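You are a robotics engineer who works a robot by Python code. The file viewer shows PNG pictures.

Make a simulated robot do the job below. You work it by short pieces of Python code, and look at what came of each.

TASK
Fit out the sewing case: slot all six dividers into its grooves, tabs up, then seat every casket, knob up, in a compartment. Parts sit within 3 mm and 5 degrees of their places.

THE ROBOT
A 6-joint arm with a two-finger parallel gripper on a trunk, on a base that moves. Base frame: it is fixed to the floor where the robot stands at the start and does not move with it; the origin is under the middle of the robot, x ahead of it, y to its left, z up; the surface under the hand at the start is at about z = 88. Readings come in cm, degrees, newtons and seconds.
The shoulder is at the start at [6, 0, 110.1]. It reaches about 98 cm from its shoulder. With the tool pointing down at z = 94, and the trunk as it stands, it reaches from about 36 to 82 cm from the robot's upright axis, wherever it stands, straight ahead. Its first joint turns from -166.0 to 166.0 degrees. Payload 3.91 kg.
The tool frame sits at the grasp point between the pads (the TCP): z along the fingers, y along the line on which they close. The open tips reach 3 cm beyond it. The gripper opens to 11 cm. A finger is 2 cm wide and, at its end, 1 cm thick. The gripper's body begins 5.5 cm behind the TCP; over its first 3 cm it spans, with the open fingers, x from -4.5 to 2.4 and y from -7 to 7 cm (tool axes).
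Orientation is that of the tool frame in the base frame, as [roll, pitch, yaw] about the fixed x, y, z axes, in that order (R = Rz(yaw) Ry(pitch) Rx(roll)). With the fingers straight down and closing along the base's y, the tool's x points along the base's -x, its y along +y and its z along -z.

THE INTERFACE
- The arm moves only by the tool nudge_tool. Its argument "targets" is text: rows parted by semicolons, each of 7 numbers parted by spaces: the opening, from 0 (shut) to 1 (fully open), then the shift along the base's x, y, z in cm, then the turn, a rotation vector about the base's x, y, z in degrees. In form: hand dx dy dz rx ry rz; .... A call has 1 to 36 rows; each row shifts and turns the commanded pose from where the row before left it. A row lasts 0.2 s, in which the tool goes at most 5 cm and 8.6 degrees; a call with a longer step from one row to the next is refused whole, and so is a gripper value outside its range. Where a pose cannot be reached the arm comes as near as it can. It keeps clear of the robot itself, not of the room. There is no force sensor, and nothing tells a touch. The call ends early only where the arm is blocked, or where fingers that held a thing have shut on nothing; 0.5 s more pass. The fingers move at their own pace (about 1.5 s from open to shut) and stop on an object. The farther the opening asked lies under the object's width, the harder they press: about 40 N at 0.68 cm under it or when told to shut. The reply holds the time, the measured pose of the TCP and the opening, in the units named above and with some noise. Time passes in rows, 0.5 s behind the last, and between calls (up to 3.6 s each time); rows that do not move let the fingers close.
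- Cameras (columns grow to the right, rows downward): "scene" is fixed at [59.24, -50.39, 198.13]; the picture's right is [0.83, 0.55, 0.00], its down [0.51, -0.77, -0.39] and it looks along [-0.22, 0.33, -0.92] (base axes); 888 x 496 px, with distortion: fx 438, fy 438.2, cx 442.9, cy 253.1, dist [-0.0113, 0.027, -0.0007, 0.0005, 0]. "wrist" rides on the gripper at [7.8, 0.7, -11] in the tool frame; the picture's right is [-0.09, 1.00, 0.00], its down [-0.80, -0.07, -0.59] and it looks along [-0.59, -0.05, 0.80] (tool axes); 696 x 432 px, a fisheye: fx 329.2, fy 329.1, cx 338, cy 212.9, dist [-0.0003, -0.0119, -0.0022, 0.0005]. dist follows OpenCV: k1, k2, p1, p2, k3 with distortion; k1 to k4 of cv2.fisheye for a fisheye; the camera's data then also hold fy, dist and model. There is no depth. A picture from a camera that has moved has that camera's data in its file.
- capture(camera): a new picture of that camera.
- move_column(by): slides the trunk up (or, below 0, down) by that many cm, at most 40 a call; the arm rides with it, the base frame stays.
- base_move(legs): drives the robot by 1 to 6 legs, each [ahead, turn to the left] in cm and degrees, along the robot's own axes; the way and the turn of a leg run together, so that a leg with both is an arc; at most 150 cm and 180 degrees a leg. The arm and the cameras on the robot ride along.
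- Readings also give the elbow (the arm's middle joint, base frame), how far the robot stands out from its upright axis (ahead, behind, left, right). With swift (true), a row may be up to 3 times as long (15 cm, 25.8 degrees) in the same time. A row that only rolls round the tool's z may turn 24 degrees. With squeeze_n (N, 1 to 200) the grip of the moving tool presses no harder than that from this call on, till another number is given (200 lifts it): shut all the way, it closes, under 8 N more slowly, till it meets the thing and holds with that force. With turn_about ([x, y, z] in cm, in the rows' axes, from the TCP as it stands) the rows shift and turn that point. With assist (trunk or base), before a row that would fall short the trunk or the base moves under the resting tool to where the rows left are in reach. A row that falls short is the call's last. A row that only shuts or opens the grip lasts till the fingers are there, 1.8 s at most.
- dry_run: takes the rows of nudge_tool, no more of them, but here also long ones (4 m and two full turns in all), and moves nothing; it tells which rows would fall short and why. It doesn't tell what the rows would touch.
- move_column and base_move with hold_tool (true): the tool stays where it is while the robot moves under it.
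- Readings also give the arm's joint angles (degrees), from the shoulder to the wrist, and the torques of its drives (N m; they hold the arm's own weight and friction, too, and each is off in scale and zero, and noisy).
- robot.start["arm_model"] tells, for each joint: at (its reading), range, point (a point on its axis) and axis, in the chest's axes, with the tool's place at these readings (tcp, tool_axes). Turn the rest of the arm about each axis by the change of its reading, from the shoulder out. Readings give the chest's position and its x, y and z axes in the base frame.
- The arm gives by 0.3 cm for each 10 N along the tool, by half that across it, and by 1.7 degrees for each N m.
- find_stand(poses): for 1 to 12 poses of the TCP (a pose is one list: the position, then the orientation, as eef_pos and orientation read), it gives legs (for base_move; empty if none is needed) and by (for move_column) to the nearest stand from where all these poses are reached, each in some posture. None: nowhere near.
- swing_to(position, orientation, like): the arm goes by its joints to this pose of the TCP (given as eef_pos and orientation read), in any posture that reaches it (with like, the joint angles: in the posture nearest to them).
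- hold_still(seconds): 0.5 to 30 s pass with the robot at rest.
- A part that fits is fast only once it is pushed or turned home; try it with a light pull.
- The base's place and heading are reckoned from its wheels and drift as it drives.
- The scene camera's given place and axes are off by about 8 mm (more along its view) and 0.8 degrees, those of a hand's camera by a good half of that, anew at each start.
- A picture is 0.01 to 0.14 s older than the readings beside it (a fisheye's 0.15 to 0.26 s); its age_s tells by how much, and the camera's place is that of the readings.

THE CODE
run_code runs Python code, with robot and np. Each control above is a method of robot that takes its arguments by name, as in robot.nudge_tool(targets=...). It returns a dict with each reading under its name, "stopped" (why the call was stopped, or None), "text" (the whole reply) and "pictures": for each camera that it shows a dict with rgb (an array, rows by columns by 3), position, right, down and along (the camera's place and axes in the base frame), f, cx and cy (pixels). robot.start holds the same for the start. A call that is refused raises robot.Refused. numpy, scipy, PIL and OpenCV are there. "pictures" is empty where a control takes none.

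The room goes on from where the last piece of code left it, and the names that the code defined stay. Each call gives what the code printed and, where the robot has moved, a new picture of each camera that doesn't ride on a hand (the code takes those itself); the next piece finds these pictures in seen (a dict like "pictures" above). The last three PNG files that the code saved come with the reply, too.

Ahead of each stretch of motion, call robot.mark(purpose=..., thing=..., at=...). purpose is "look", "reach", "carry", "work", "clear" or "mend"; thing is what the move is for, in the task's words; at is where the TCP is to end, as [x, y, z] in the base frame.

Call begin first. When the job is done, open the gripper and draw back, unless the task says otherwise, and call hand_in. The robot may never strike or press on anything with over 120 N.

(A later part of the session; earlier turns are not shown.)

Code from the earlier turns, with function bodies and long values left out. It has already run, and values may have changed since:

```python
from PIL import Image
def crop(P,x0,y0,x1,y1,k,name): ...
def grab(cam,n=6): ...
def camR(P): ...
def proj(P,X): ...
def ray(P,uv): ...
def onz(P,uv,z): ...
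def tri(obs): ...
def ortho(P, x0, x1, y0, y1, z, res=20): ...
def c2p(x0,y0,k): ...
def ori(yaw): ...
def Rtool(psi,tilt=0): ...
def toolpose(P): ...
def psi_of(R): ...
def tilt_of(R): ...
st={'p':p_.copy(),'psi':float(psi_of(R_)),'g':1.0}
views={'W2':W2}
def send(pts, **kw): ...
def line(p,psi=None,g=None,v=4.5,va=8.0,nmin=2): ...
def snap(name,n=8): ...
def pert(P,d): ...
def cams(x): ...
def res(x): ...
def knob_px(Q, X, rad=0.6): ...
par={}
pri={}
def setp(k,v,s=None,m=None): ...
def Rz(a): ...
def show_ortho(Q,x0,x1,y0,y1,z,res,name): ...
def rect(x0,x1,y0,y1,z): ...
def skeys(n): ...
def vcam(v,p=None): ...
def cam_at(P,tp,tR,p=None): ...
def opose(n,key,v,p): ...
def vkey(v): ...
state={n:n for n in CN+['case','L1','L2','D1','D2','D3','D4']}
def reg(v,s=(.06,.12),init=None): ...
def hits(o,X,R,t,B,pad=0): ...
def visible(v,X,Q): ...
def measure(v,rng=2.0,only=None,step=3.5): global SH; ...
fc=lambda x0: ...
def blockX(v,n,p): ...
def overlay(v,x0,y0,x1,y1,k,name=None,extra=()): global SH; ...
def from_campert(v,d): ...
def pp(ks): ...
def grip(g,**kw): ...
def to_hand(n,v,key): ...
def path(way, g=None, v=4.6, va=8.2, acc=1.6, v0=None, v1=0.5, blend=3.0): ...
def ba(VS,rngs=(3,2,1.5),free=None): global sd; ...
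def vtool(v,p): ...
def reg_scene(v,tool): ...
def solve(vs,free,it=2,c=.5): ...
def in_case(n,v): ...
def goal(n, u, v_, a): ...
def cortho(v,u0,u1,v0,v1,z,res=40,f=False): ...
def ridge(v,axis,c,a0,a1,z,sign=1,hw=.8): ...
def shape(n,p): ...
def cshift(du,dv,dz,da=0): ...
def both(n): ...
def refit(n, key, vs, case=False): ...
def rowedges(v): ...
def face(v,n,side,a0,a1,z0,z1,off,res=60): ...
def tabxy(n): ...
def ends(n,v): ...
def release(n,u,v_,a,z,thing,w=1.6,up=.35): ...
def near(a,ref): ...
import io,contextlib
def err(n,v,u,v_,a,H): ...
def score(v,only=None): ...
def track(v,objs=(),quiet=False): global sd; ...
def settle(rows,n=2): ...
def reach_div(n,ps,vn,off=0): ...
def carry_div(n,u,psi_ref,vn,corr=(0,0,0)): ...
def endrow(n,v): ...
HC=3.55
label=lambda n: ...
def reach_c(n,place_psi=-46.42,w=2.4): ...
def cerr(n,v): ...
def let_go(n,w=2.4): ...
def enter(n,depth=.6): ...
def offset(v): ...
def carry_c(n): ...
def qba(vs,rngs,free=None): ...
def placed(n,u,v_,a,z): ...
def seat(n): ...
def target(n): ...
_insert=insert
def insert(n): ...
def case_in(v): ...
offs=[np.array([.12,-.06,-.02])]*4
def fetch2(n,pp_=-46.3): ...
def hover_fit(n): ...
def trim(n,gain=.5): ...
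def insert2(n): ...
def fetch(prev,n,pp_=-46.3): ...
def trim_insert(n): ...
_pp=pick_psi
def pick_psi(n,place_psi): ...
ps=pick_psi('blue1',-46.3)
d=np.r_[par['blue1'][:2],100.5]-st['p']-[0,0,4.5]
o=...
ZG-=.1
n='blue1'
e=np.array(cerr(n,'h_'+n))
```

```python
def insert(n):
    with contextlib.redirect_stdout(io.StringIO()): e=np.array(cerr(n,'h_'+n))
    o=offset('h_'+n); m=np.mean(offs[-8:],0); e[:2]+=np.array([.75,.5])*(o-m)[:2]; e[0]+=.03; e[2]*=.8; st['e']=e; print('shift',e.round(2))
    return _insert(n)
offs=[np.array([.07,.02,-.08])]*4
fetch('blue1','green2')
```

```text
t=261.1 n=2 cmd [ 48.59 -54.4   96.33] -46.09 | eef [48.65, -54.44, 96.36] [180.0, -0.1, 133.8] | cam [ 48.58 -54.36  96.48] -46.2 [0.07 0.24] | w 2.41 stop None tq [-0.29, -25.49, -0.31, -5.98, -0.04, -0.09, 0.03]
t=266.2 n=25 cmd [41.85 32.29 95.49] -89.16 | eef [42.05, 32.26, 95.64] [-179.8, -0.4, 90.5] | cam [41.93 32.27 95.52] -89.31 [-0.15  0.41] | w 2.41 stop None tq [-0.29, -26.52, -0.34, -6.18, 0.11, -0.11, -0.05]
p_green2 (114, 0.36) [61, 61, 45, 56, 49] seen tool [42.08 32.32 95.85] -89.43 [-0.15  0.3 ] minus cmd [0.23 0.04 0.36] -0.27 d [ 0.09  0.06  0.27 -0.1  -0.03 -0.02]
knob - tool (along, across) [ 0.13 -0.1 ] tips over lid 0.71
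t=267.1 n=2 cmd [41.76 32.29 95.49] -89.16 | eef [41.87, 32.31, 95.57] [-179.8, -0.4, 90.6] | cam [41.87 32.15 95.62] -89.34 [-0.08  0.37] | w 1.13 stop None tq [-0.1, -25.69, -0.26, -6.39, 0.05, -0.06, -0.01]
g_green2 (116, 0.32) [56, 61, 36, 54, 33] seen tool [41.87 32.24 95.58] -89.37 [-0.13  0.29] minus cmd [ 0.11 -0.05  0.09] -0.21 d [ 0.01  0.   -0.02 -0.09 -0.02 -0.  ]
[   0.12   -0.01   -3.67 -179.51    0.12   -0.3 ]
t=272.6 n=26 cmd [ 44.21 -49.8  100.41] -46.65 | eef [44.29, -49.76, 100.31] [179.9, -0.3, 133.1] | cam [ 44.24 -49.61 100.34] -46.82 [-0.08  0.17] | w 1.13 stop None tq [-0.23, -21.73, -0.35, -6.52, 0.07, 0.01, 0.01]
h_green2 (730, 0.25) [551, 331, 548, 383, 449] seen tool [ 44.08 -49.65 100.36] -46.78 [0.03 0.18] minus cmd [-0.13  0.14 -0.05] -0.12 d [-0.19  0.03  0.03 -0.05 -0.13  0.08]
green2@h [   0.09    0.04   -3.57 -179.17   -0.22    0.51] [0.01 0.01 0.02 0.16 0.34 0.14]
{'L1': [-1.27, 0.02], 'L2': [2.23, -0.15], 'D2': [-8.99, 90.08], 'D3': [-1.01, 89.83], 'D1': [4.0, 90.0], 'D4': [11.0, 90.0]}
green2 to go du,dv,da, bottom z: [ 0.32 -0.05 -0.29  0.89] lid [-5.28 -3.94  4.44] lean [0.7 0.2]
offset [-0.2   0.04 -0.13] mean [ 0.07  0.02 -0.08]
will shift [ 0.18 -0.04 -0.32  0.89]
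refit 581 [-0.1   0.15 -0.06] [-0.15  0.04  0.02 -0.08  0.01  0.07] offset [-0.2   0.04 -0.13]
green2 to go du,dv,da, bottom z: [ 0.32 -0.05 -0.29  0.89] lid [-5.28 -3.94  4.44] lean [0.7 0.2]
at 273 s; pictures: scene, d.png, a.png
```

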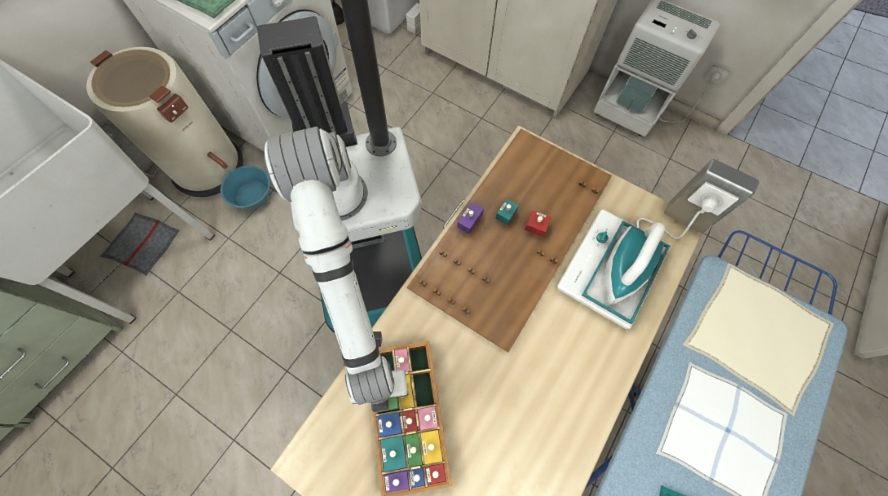

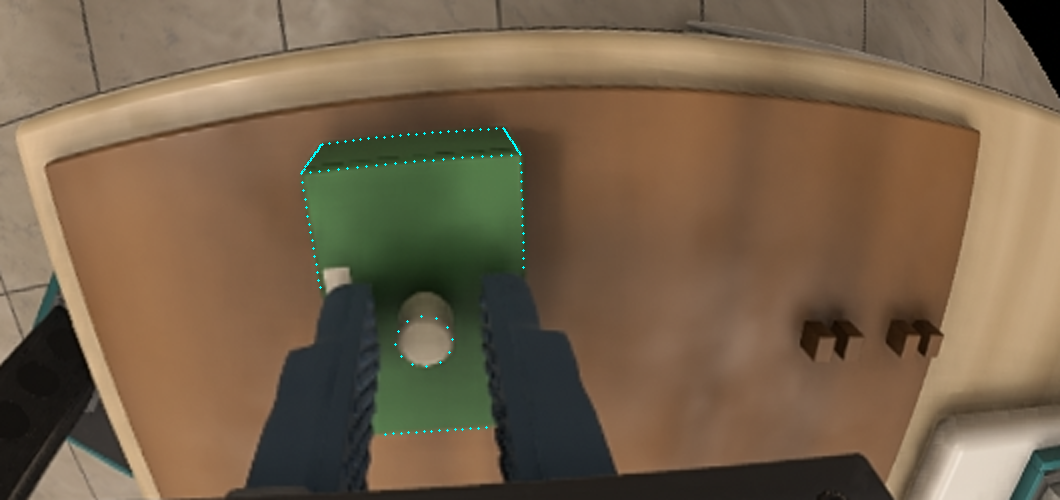

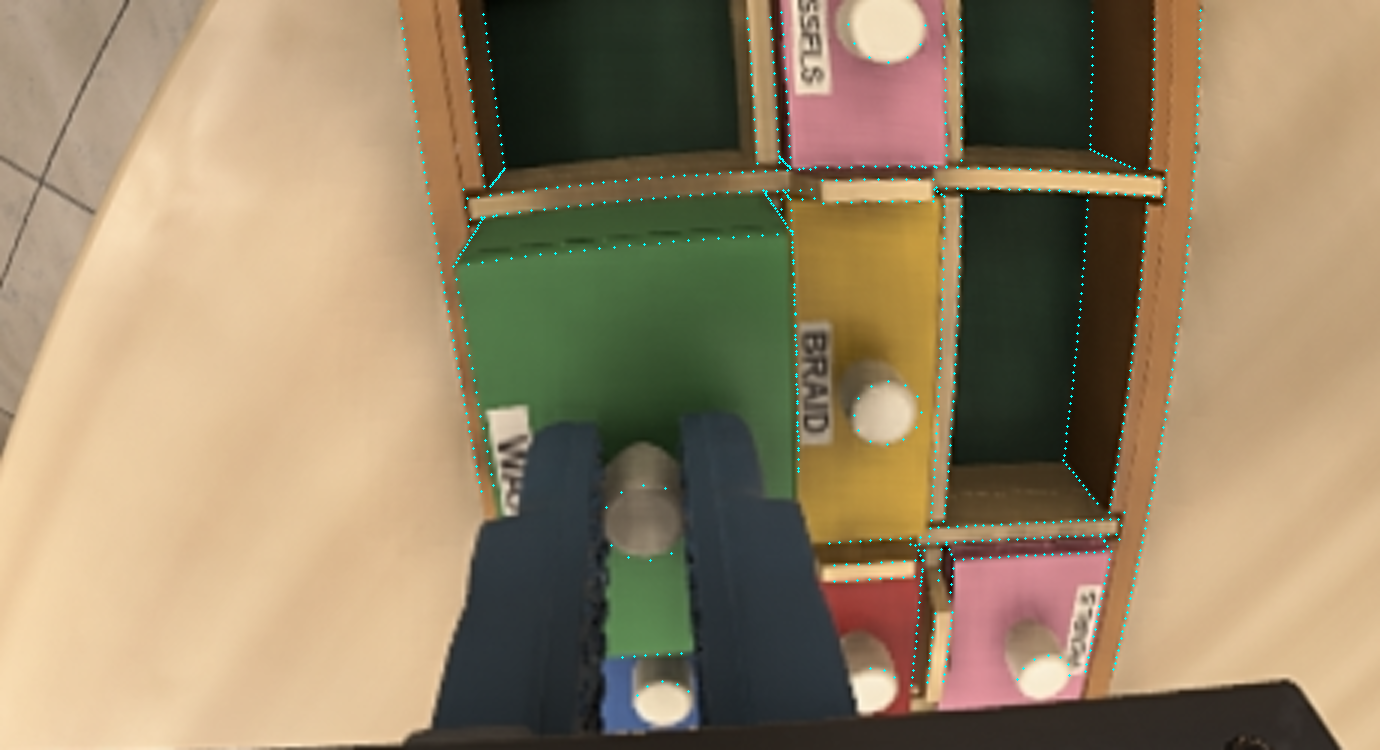

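```python
n='green2'; setp(n+'_s',[7.4,4.9],.06); par[n+'@h'][:3]=[.08,.01,-3.67]
ba(['h_'+n],(3,2,1.5),[n+'@h',n+'_s']); pp([n+'@h',n+'_s']); cerr(n,'h_'+n); setp(n+'_s',par[n+'_s'],.01)
trim(n,.65)
```

```text
{'h_green2': (720, 0.18)}
green2@h [   0.11    0.04   -3.65 -179.18   -0.16    0.15] [0.02 0.01 0.04 0.16 0.36 0.17]
green2_s [7.43 4.95] [0.03 0.02]
green2 to go du,dv,da, bottom z: [ 0.29 -0.04 -0.28  0.82] lid [-5.26 -3.95  4.37] lean [0.3 0.1]
t=273.2 n=3 cmd [ 44.27 -49.9   99.89] -46.87 | eef [44.2, -49.74, 99.9] [179.9, -0.3, 133.1] | cam [ 44.25 -49.85  99.79] -46.88 [-0.18  0.21] | w 1.13 stop None tq [0.04, -21.96, -0.38, -6.36, -0.05, -0.04, 0.0]
h_green2 (762, 0.18) [592, 398, 394, 271, 591] seen tool [ 44.19 -49.85  99.96] -46.82 [-0.16  0.18] minus cmd [-0.08  0.05  0.07] 0.06 d [-0.04 -0.06  0.12 -0.07  0.01  0.07]
refit 611 [-0.08  0.05  0.07] [-0.04 -0.06  0.12 -0.07  0.01  0.07] offset [-0.12 -0.02  0.05]
green2 to go du,dv,da, bottom z: [ 0.21 -0.04 -0.75  0.53] lid [-5.13 -3.98  4.08] lean [ 1.3 -0.3]
at 273 s; pictures: scene, a.png
```

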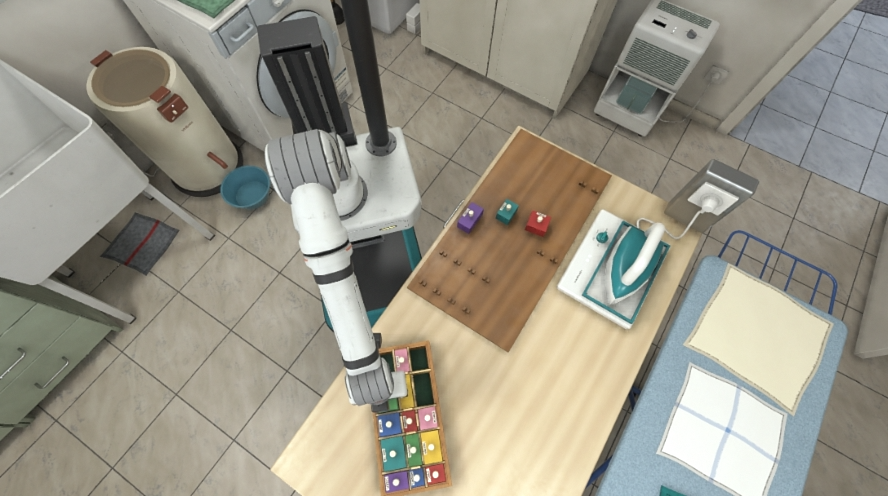

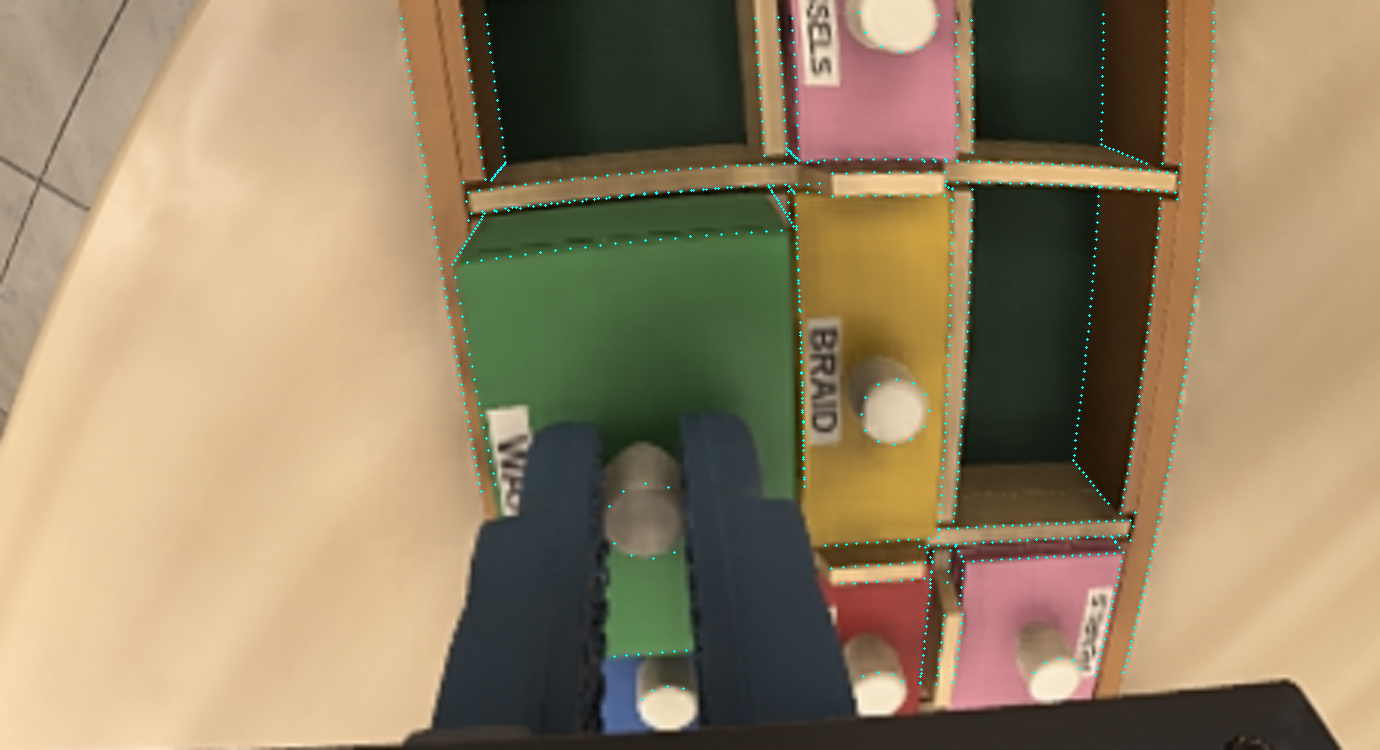

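```python
setp(n+'_s',[7.4,4.9],.01); vg='g_'+n; views[vg]['state'][n]=n+'@h'
setp(n+'@h',[.1,.01,-3.66,-179.3,0,-.2],[.1,.01,.08,1.5,.3,.3])
ba([vg],(3,2,1.5,1.5),[n+'@h']); pp([n+'@h']); print(score(vg,[n])); cerr(n,'h_'+n)
a=overlay(vg,270,50,410,230,5); b=overlay('h_'+n,270,50,410,230,5); Image.fromarray(np.hstack([a,b])).save('a.png')
```

```text
{'g_green2': (115, 0.19)}
green2@h [   0.11   -0.     -3.65 -179.35   -0.05    0.27] [0.01 0.01 0.02 0.15 0.27 0.13]
67.57931453109522
green2 to go du,dv,da, bottom z: [ 0.09  0.08 -0.08  0.42] lid [-5.06 -4.08  3.97] lean [0.5 0. ]
at 273 s; pictures: a.png
```

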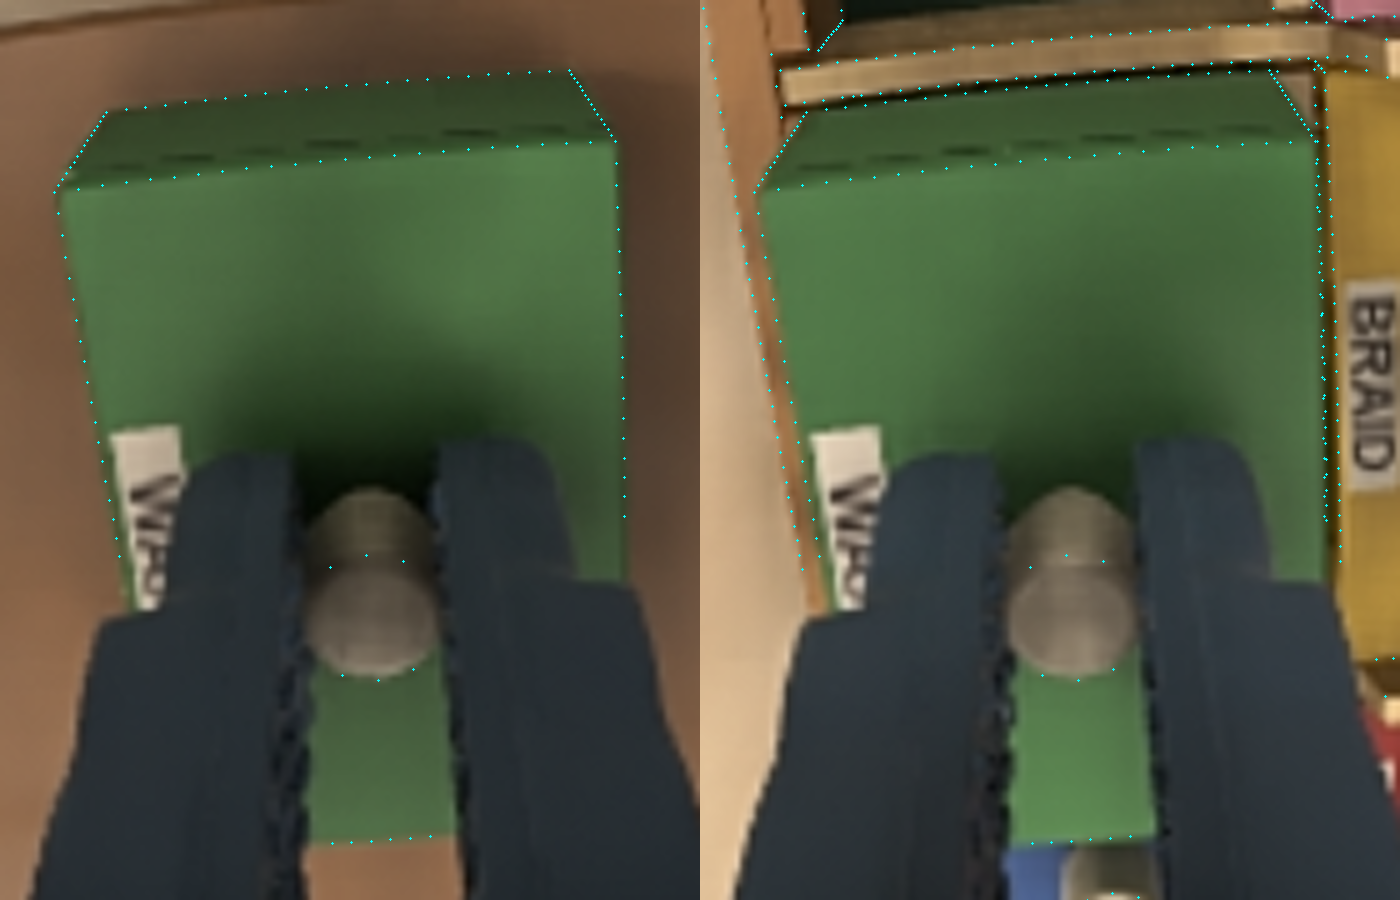

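```python
st['e']=np.array([.06,.05,-.05,.42]); print(_insert('green2'))
```

```text
t=274.4 n=5 cmd [ 44.32 -49.89  98.87] -46.92 | eef [44.38, -49.81, 99.02] [179.9, -0.3, 133.1] | cam [ 44.41 -49.98  99.07] -46.84 [-0.14  0.26] | w 1.13 stop None tq [-0.58, -22.0, -0.38, -6.62, -0.03, 0.02, 0.05]
e_green2 (768, 0.19) [610, 418, 442, 228, 609] seen tool [ 44.41 -49.94  99.06] -46.79 [-0.19  0.16] minus cmd [ 0.09 -0.05  0.19] 0.14 d [ 0.01 -0.04  0.01 -0.12  0.05  0.08]
slip [-0.01  0.    0.03 -0.11 -0.12  0.  ] dtq [-0.62 -0.04  0.   -0.26  0.02  0.06  0.05] fit 83
green2 to go du,dv,da, bottom z: [-0.1  -0.02 -0.   -0.45] lid [-4.86 -3.98  3.1 ] lean [0.5 0.2]
offset [0.06 0.03 0.14]
t=276.0 n=7 cmd [ 44.26 -49.84  96.16] -46.92 | eef [44.28, -49.84, 96.54] [-180.0, -0.2, 133.1] | cam [ 44.29 -49.88  96.56] -46.77 [-0.08  0.12] | w 1.13 stop None tq [-0.81, -19.69, -0.35, -3.64, 0.02, 0.22, 0.04]
s_green2 (830, 0.2) [637, 536, 500, 626, 525] seen tool [ 44.3  -49.86  96.49] -46.75 [-0.21  0.17] minus cmd [ 0.04 -0.02  0.34] 0.17 d [ 0.01 -0.   -0.06  0.04  0.1   0.08]
lid at [-4.99 -4.    0.53] dtq [-0.85  2.27  0.03  2.72  0.07  0.26  0.04]
True
at 276 s; pictures: scene, b.png, c.png
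```

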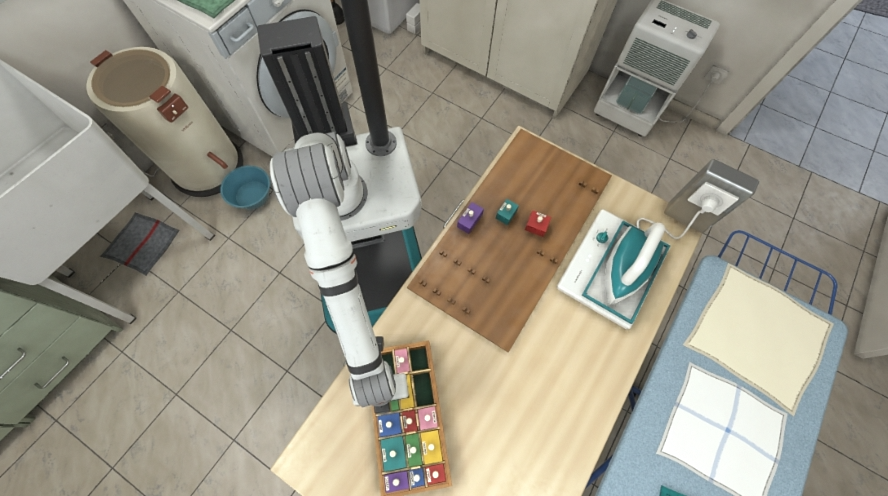

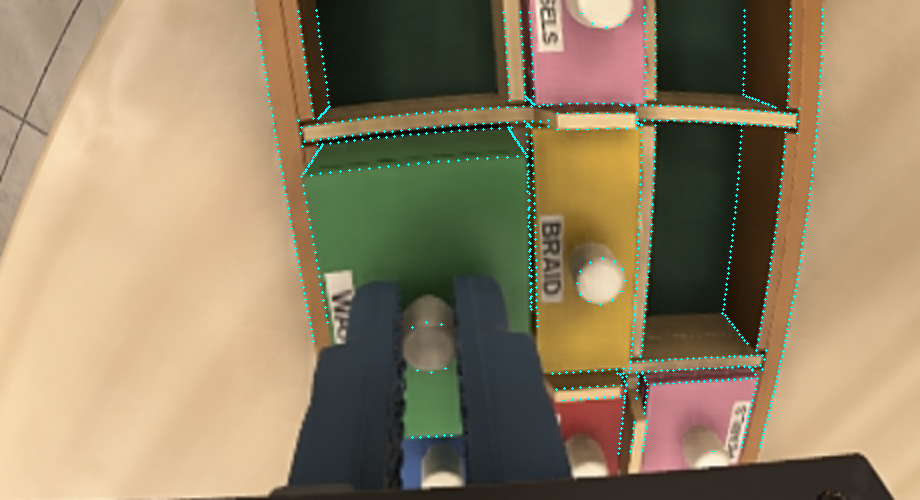

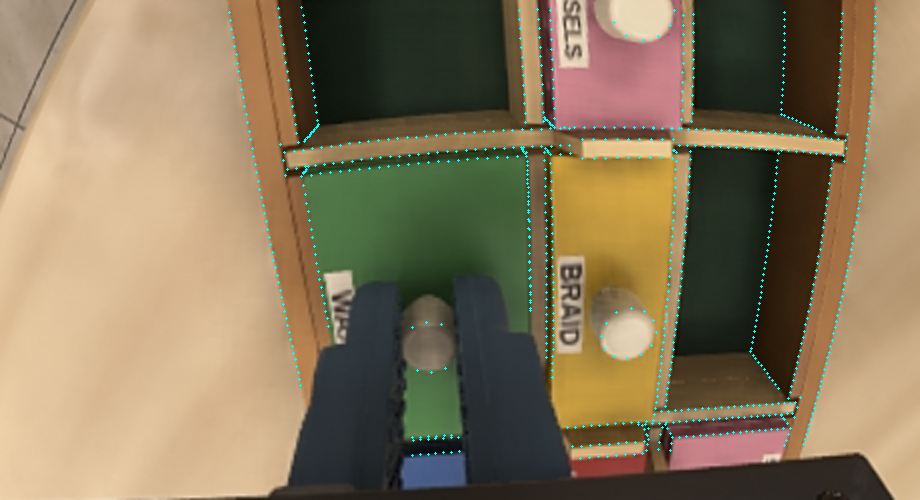

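```python
def carry_c(n):
    c=st['off'][1] if abs(st['off'][1])>.12 else 0; ps=st['psi']; p=st['p']+Rz(ps)@[0,.7*c,0]
    send(([(st['g'],*p,ps)] if c else [])+[(0,*p,ps)])
    vg='g_'+n; snap(vg); setp(n+'_b',par[n],[.3,.3,3]); state[n]=n+'_b'; track(vg,[n+'_b'])
    to_hand(n,vg,n+'@h'); pri[n+'@h'][0][1]=.008; pri[n+'@h'][1][:]=[.1,.015,.06,1.5,.3,.3]; views[vg]['state'][n]=n+'@h'
    qba([vg],(2.5,1.5,1.5),[n+'@h']); setp(n+'@h',par[n+'@h'],[.01,.004,.01,.1,.05,.08]); print(par[n+'@h'].round(2))
    assert 0.8<st['r']['width']<1.5
    gp,gpsi=goal(n,*target(n)); gpsi=(gpsi-st['place_psi']+90)%180-90+st['place_psi']; q=par[n+'@h']; c_=par['case']; u,v_,a=target(n)
    m=np.mean(offs[-8:],0); gp=np.array([c_[0],c_[1],0])+Rz(c_[2])@[u-m[0],v_-m[1],0]-Rz(gpsi)@[q[0]-HC*np.radians(q[5]),q[1],0]; gpsi-=m[2]
    zh=par['case_s'][3]+HC-q[2]; hov=.65
    robot.mark(purpose='carry',thing=label(n),at=[gp[0],gp[1],zh-3])
    x,y=gp[:2]; zc=max(103.2,zh+hov+3.2)
    send(settle(path([(p[0],p[1],103.2,ps),(x,y,zc,gpsi),(x,y,zh+.05+hov,gpsi)],v0=.9,v1=.3,blend=2.0)))
    vn='h_'+n; snap(vn); track(vn,[n+'@h'])
ZG-=.08
fetch('green2','red2')
```

```text
t=276.7 n=2 cmd [ 44.26 -49.84  96.36] -46.92 | eef [44.18, -49.77, 96.41] [-180.0, -0.2, 133.1] | cam [ 44.23 -49.79  96.44] -46.86 [-0.1   0.12] | w 2.43 stop None tq [-0.04, -22.72, -0.33, -5.51, 0.1, -0.09, -0.04]
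t=280.7 n=19 cmd [51.19  9.83 95.41] 11.43 | eef [51.44, 9.81, 95.37] [-179.9, -0.1, -169.1] | cam [51.31  9.95 95.33] 10.93 [-0.1 -0.1] | w 2.43 stop None tq [-0.28, -23.45, -0.37, -5.48, 0.11, -0.08, 0.0]
p_red2 (135, 0.2) [100, 97, 81, 75, 100] seen tool [51.37  9.78 95.55] 10.97 [-0.08 -0.13] minus cmd [ 0.18 -0.04  0.14] -0.46 d [-0.01 -0.1   0.2  -0.02 -0.01  0.06]
knob - tool (along, across) [-0.06 -0.02] tips over lid 0.42
t=281.4 n=1 cmd [51.19  9.83 95.41] 11.43 | eef [51.46, 9.83, 95.39] [-179.8, -0.2, -168.6] | cam [51.55  9.7  95.45] 11.54 [ 0.   -0.07] | w 1.1 stop None tq [-0.08, -22.95, -0.37, -5.82, 0.0, 0.0, 0.02]
g_red2 (134, 0.18) [95, 25, 95, 79, 97] seen tool [51.38  9.79 95.43] 11.45 [-0.04 -0.15] minus cmd [ 0.19 -0.04  0.02] 0.02 d [-0.12  0.02  0.01  0.01 -0.03 -0.02]
[-0.08  0.   -3.53 -0.24  0.16  0.01]
t=285.5 n=20 cmd [ 39.51 -44.9  100.11] -45.97 | eef [39.55, -45.02, 100.32] [-179.8, -0.3, 133.9] | cam [ 39.5  -45.   100.33] -46.01 [-0.27  0.09] | w 1.1 stop None tq [-0.41, -18.54, -0.3, -5.97, 0.04, 0.13, 0.01]
h_red2 (536, 0.25) [388, 175, 385, 235, 308] seen tool [ 39.33 -44.93 100.26] -46.08 [-0.35 -0.02] minus cmd [-0.18 -0.03  0.14] -0.11 d [-0.19  0.08 -0.07 -0.1   0.04 -0.02]
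refit 398 [-0.18 -0.04  0.11] [-0.19  0.07 -0.1  -0.04  0.03  0.05] offset [-0.13 -0.18 -0.04]
red2 to go du,dv,da, bottom z: [0.18 0.19 0.01 0.81] lid [-12.17  -4.2    4.36] lean [0.3 0.1]
at 286 s; pictures: scene, d.png, a.png
```

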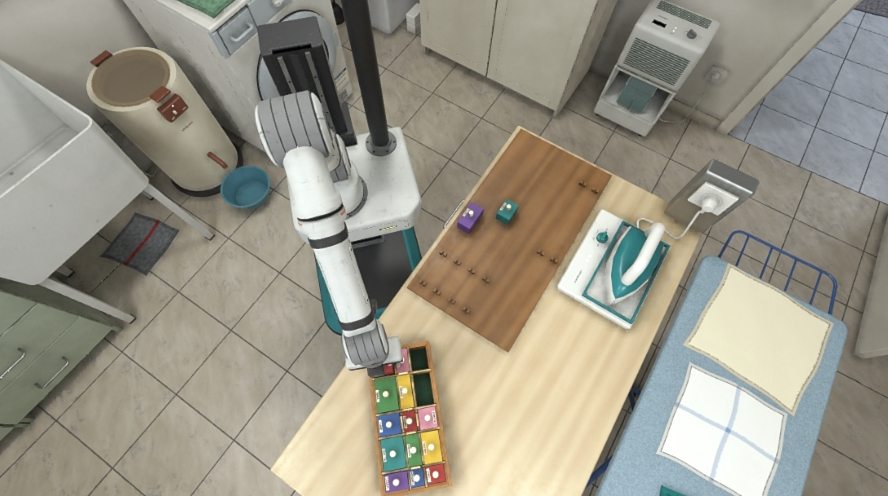

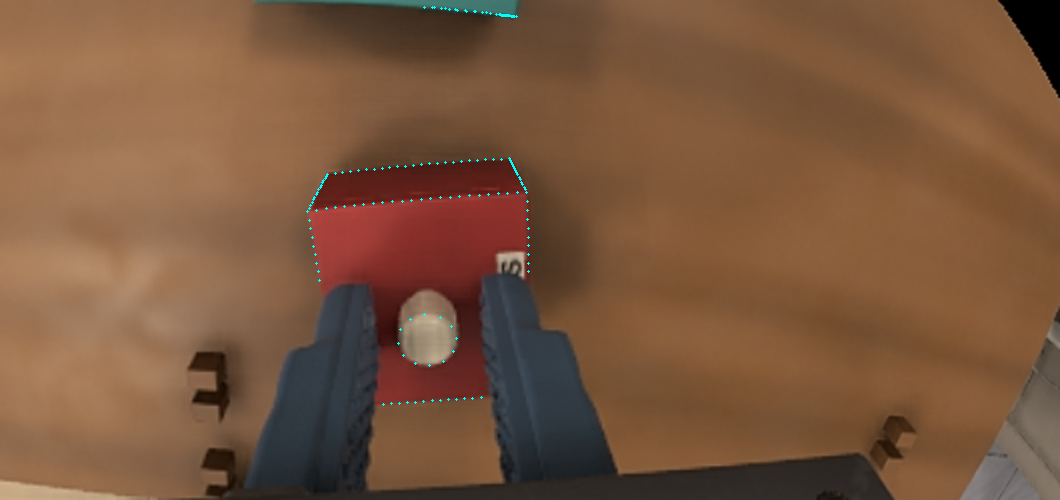

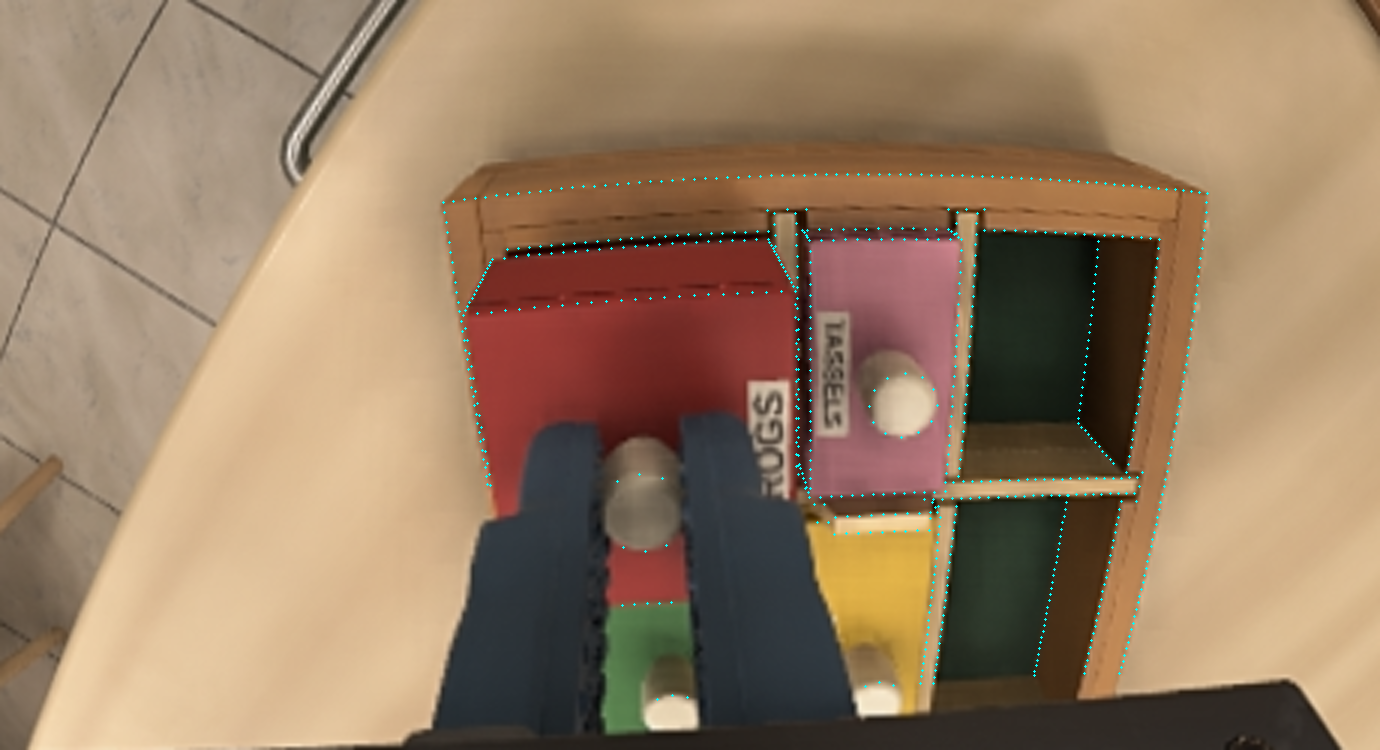

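```python
n='red2'
send(settle([(0,*cshift(.04,.12,-d,0)) for d in(.3,.55)],1))
snap('h_'+n); track('h_'+n,[n+'@h']); hover_fit(n)
```

```text
t=286.5 n=3 cmd [ 39.62 -44.84  99.56] -45.97 | eef [39.6, -44.7, 99.49] [-179.9, -0.3, 133.9] | cam [ 39.67 -44.69  99.49] -46.12 [-0.3   0.18] | w 1.1 stop None tq [-0.19, -19.51, -0.32, -5.4, 0.01, -0.06, 0.02]
h_red2 (520, 0.23) [371, 370, 362, 210, 371] seen tool [ 39.61 -44.77  99.56] -45.97 [-0.28  0.12] minus cmd [-0.02  0.07 -0.  ] -0.0 d [-0.03 -0.08  0.07 -0.04 -0.01  0.14]
refit 382 [-0.01  0.08 -0.01] [-0.02 -0.07  0.06 -0.06  0.01  0.14] offset [-0.1   0.03 -0.  ]
red2 to go du,dv,da, bottom z: [ 0.08 -0.15 -0.    0.14] lid [-12.09  -3.86   3.69] lean [ 0.3 -0. ]
at 287 s; pictures: scene, a.png
```

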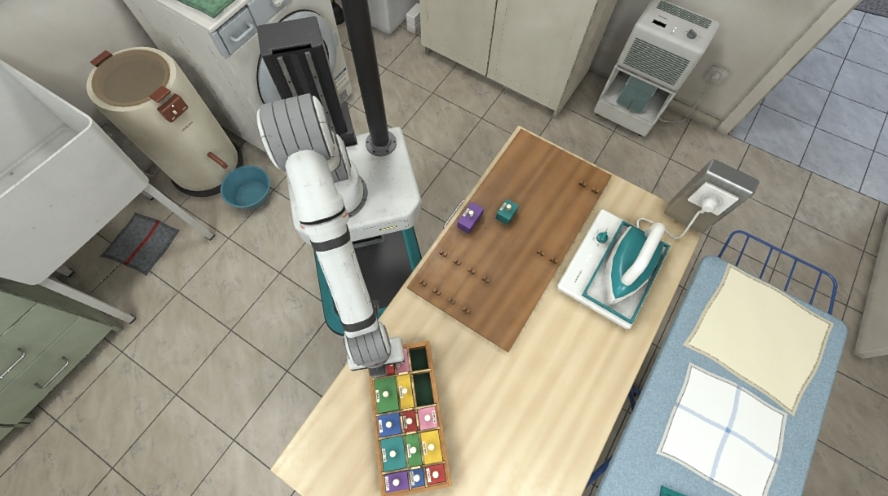

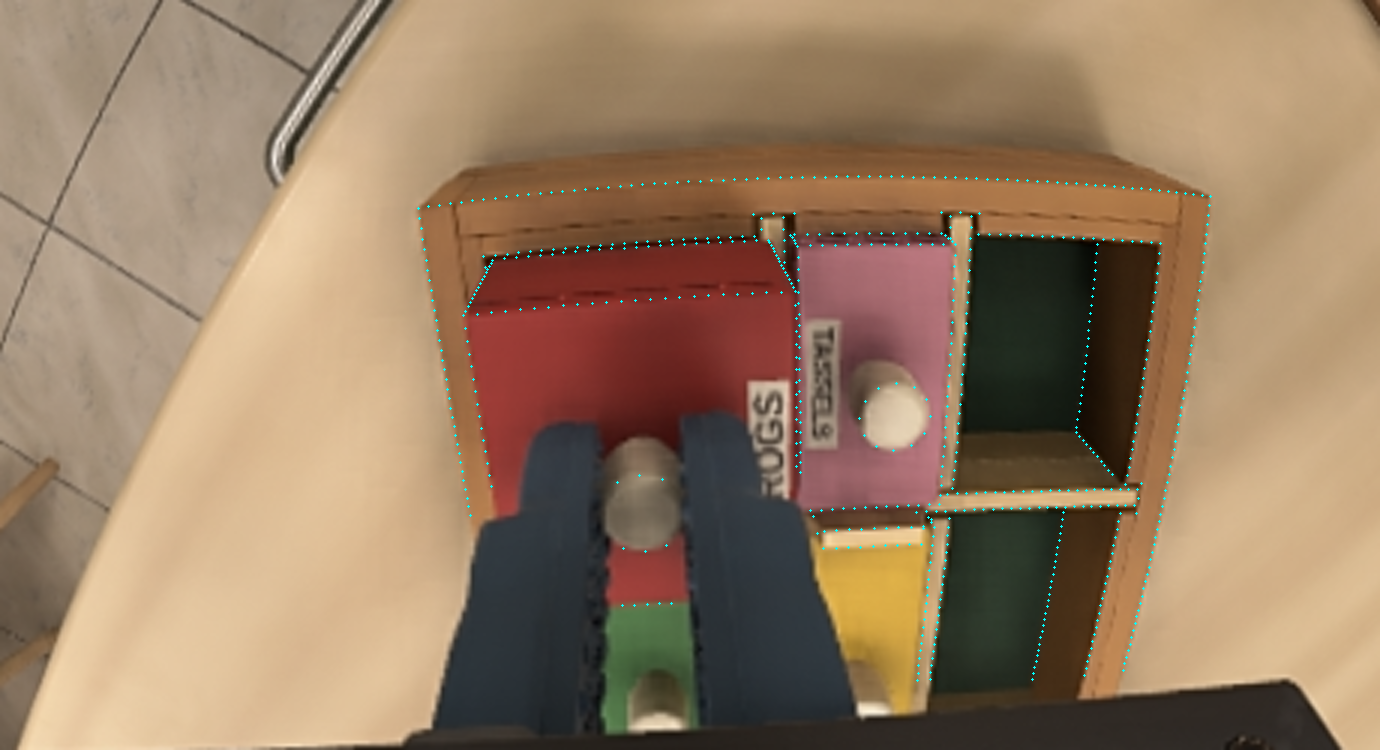

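```python
st['e']=np.array([.03,-.13,0,.2]); print(_insert('red2'))
```

```text
t=287.7 n=5 cmd [ 39.53 -44.93  98.76] -45.97 | eef [39.76, -44.85, 98.82] [-179.8, -0.3, 133.9] | cam [ 39.78 -44.85  98.95] -46.02 [-0.3   0.13] | w 1.1 stop None tq [-0.48, -19.66, -0.41, -5.29, 0.18, -0.06, -0.05]
e_red2 (499, 0.23) [367, 162, 366, 265, 277] seen tool [ 39.68 -44.85  98.81] -45.99 [-0.34  0.06] minus cmd [0.15 0.08 0.04] -0.02 d [-0.09 -0.   -0.08 -0.04  0.01  0.07]
slip [-0.03 -0.01  0.08  0.29  0.15  0.49] dtq [-0.29 -0.15 -0.09  0.11  0.17  0.   -0.07] fit 43
red2 to go du,dv,da, bottom z: [ 0.04 -0.12 -0.28 -0.53] lid [-12.02  -3.89   3.02] lean [ 0.8 -0.1]
offset [ 0.01  0.14 -0.02]
t=289.1 n=6 cmd [ 39.48 -44.97  96.09] -45.97 | eef [39.69, -44.87, 96.55] [-179.9, -0.2, 133.9] | cam [ 39.65 -44.95  96.49] -46.1 [-0.24  0.18] | w 1.1 stop None tq [1.33, -17.1, -0.39, -3.61, -0.34, -0.16, 0.01]
s_red2 (539, 0.23) [390, 146, 390, 272, 283] seen tool [ 39.59 -44.93  96.46] -45.97 [-0.23  0.01] minus cmd [0.11 0.04 0.37] -0.0 d [-0.08 -0.02 -0.06 -0.11  0.01  0.13]
lid at [-12.02  -4.01   0.68] dtq [ 1.52  2.41 -0.07  1.79 -0.35 -0.1  -0.01]
True
at 289 s; pictures: scene, b.png, c.png
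```

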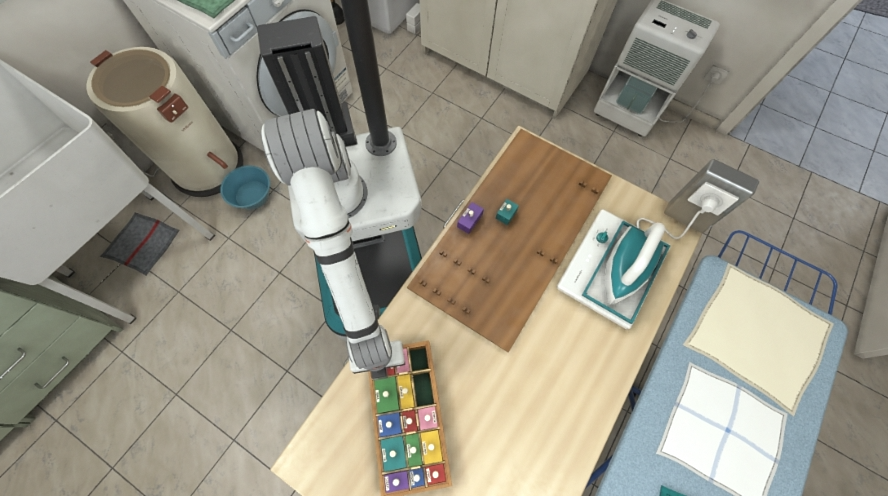

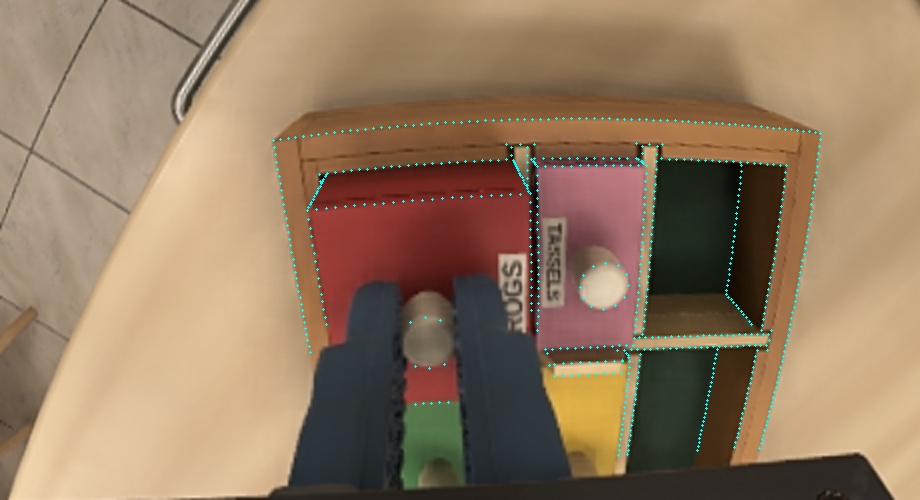

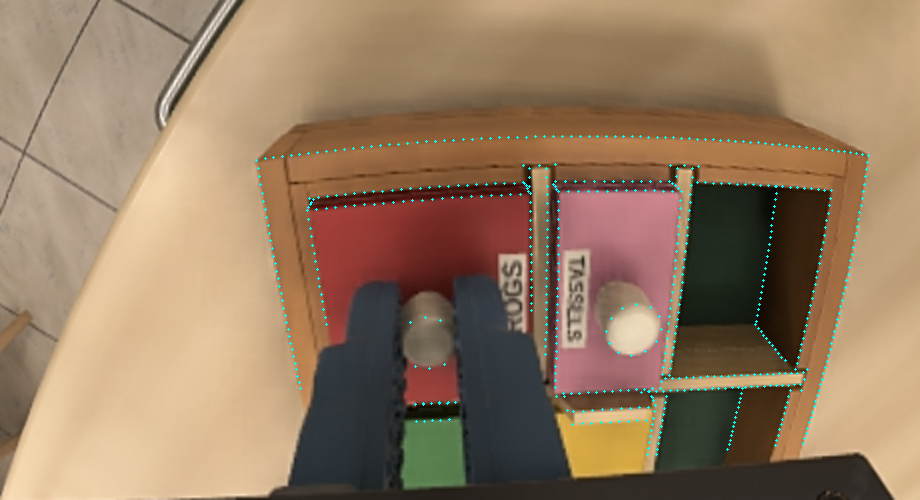

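```python
offs=[np.array([.06,.01,-.03])]*4
fetch('red2','purple1')
```

```text
t=289.8 n=2 cmd [ 39.48 -44.97  96.29] -45.97 | eef [39.5, -45.16, 96.48] [-180.0, -0.2, 133.8] | cam [ 39.55 -44.91  96.51] -46.02 [-0.09  0.23] | w 2.39 stop None tq [-0.25, -18.97, -0.34, -5.4, -0.07, 0.05, 0.03]
t=293.2 n=16 cmd [34.91  0.71 95.41] -88.94 | eef [34.96, 0.5, 95.32] [-179.7, -0.3, 90.9] | cam [34.87  0.5  95.36] -88.99 [-0.19  0.28] | w 2.39 stop None tq [0.32, -15.25, -0.3, -3.78, 0.12, -0.11, -0.05]
p_purple1 (184, 0.21) [123, 104, 56, 124, 124] seen tool [34.91  0.56 95.47] -88.79 [-0.28  0.15] minus cmd [ 0.01 -0.15  0.06] 0.15 d [-0.    0.06  0.13 -0.14  0.03  0.26]
knob - tool (along, across) [-0.06  0.13] tips over lid 0.33
t=293.8 n=2 cmd [35.    0.71 95.41] -88.94 | eef [35.03, 0.55, 95.32] [-179.7, -0.3, 90.9] | cam [34.94  0.62 95.44] -89.02 [-0.29  0.29] | w 1.1 stop None tq [-0.12, -14.71, -0.4, -3.81, -0.03, -0.05, 0.01]
g_purple1 (181, 0.19) [120, 120, 46, 118, 89] seen tool [35.    0.64 95.39] -89.02 [-0.28  0.2 ] minus cmd [-0.   -0.07 -0.02] -0.08 d [ 0.01  0.06  0.01 -0.09 -0.02  0.04]
[  -0.01   -0.01   -3.49 -179.47    0.23    0.06]
t=297.6 n=18 cmd [ 50.45 -43.99 100.08] -46.74 | eef [50.64, -44.02, 100.09] [179.8, -0.5, 133.1] | cam [ 50.57 -43.96 100.27] -46.81 [-0.15  0.48] | w 1.1 stop None tq [-0.34, -23.26, -0.37, -6.12, -0.02, 0.0, 0.03]
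h_purple1 (751, 0.34) [355, 391, 380, 305, 525] seen tool [ 50.52 -44.15 100.13] -46.77 [-0.28  0.3 ] minus cmd [ 0.07 -0.16  0.05] -0.02 d [-0.09 -0.16 -0.05 -0.19  0.1   0.09]
refit 605 [ 0.06 -0.18  0.05] [-0.1  -0.18 -0.05 -0.11  0.07  0.07] offset [ 0.11 -0.07 -0.05]
purple1 to go du,dv,da, bottom z: [-0.05  0.07  0.04  0.74] lid [-4.94  4.41  4.29] lean [ 0.5 -0.3]
at 298 s; pictures: scene, d.png, a.png
```

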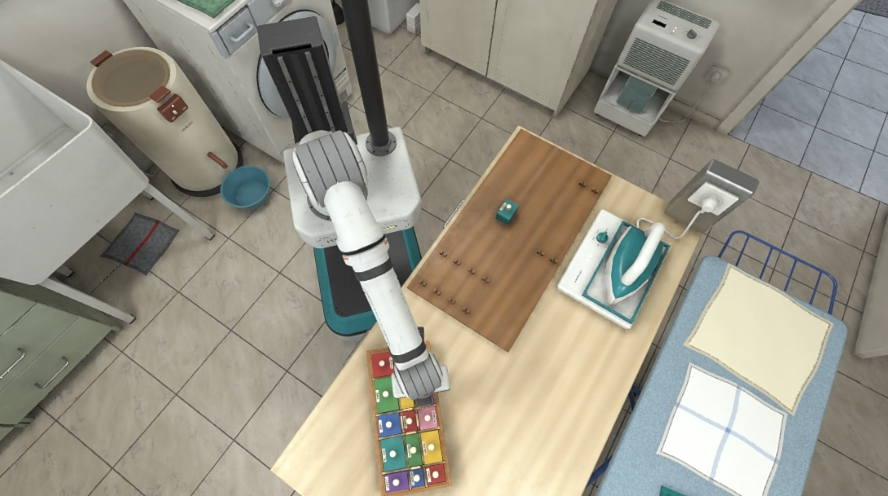

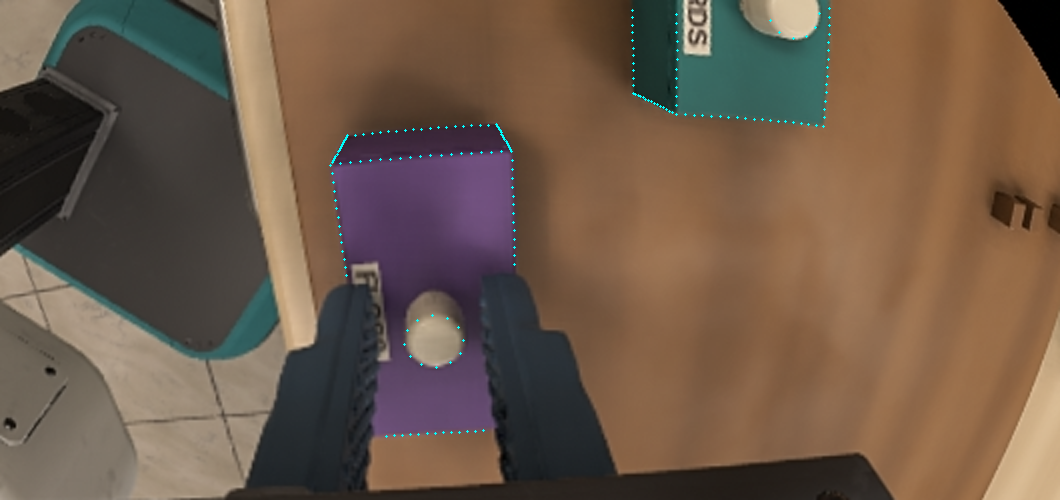

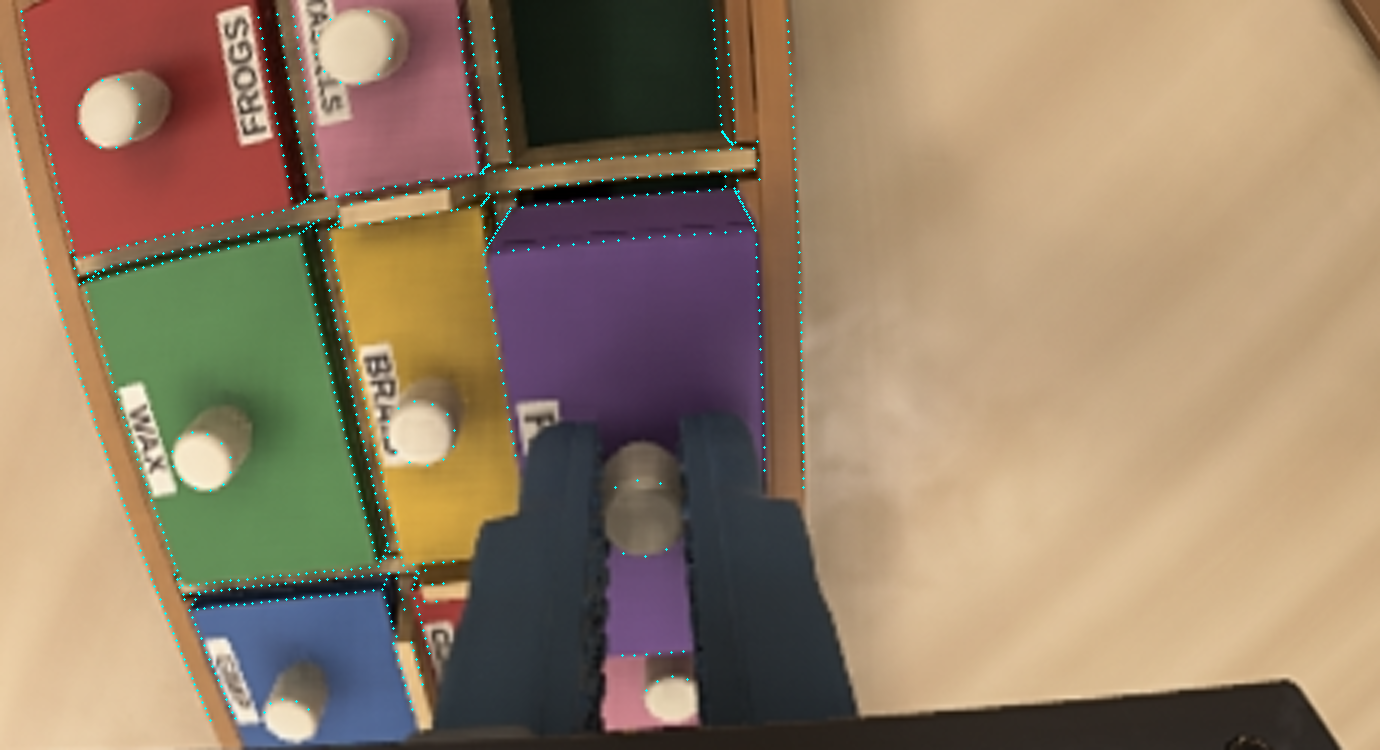

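```python
st['e']=np.array([.01,.02,0,.74]); print(_insert('purple1'))
```

```text
t=298.8 n=6 cmd [ 50.45 -43.97  98.74] -46.74 | eef [50.49, -44.12, 98.84] [179.7, -0.5, 133.1] | cam [ 50.55 -44.11  98.74] -46.82 [-0.14  0.67] | w 1.1 stop None tq [0.55, -23.16, -0.36, -6.09, 0.01, -0.01, 0.0]
e_purple1 (777, 0.2) [603, 256, 606, 273, 453] seen tool [ 50.42 -44.09  98.98] -46.79 [-0.22  0.42] minus cmd [-0.03 -0.13  0.24] -0.05 d [-0.1   0.02  0.19 -0.2   0.09  0.07]
slip [-0.03  0.03  0.08 -0.19 -0.22  0.3 ] dtq [ 0.89  0.1   0.01  0.03  0.03 -0.01 -0.03] fit 73
purple1 to go du,dv,da, bottom z: [ 0.12  0.05  0.24 -0.33] lid [-5.09  4.43  3.22] lean [ 0.8 -0.1]
offset [ 0.02 -0.09 -0.05]
t=300.4 n=7 cmd [ 50.49 -43.96  96.04] -46.74 | eef [50.7, -43.97, 96.36] [-180.0, -0.3, 133.2] | cam [ 50.59 -44.07  96.32] -46.93 [-0.16  0.32] | w 1.1 stop None tq [-0.36, -18.42, -0.39, -4.37, -0.08, -0.26, 0.05]
s_purple1 (865, 0.24) [645, 204, 651, 424, 444] seen tool [ 50.51 -44.01  96.37] -46.8 [-0.04  0.12] minus cmd [ 0.02 -0.05  0.34] -0.05 d [-0.13  0.02  0.03 -0.14 -0.14  0.07]
lid at [-5.07  4.55  0.62] dtq [-0.02  4.84 -0.02  1.75 -0.06 -0.26  0.02]
True
at 300 s; pictures: scene, b.png, c.png
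```

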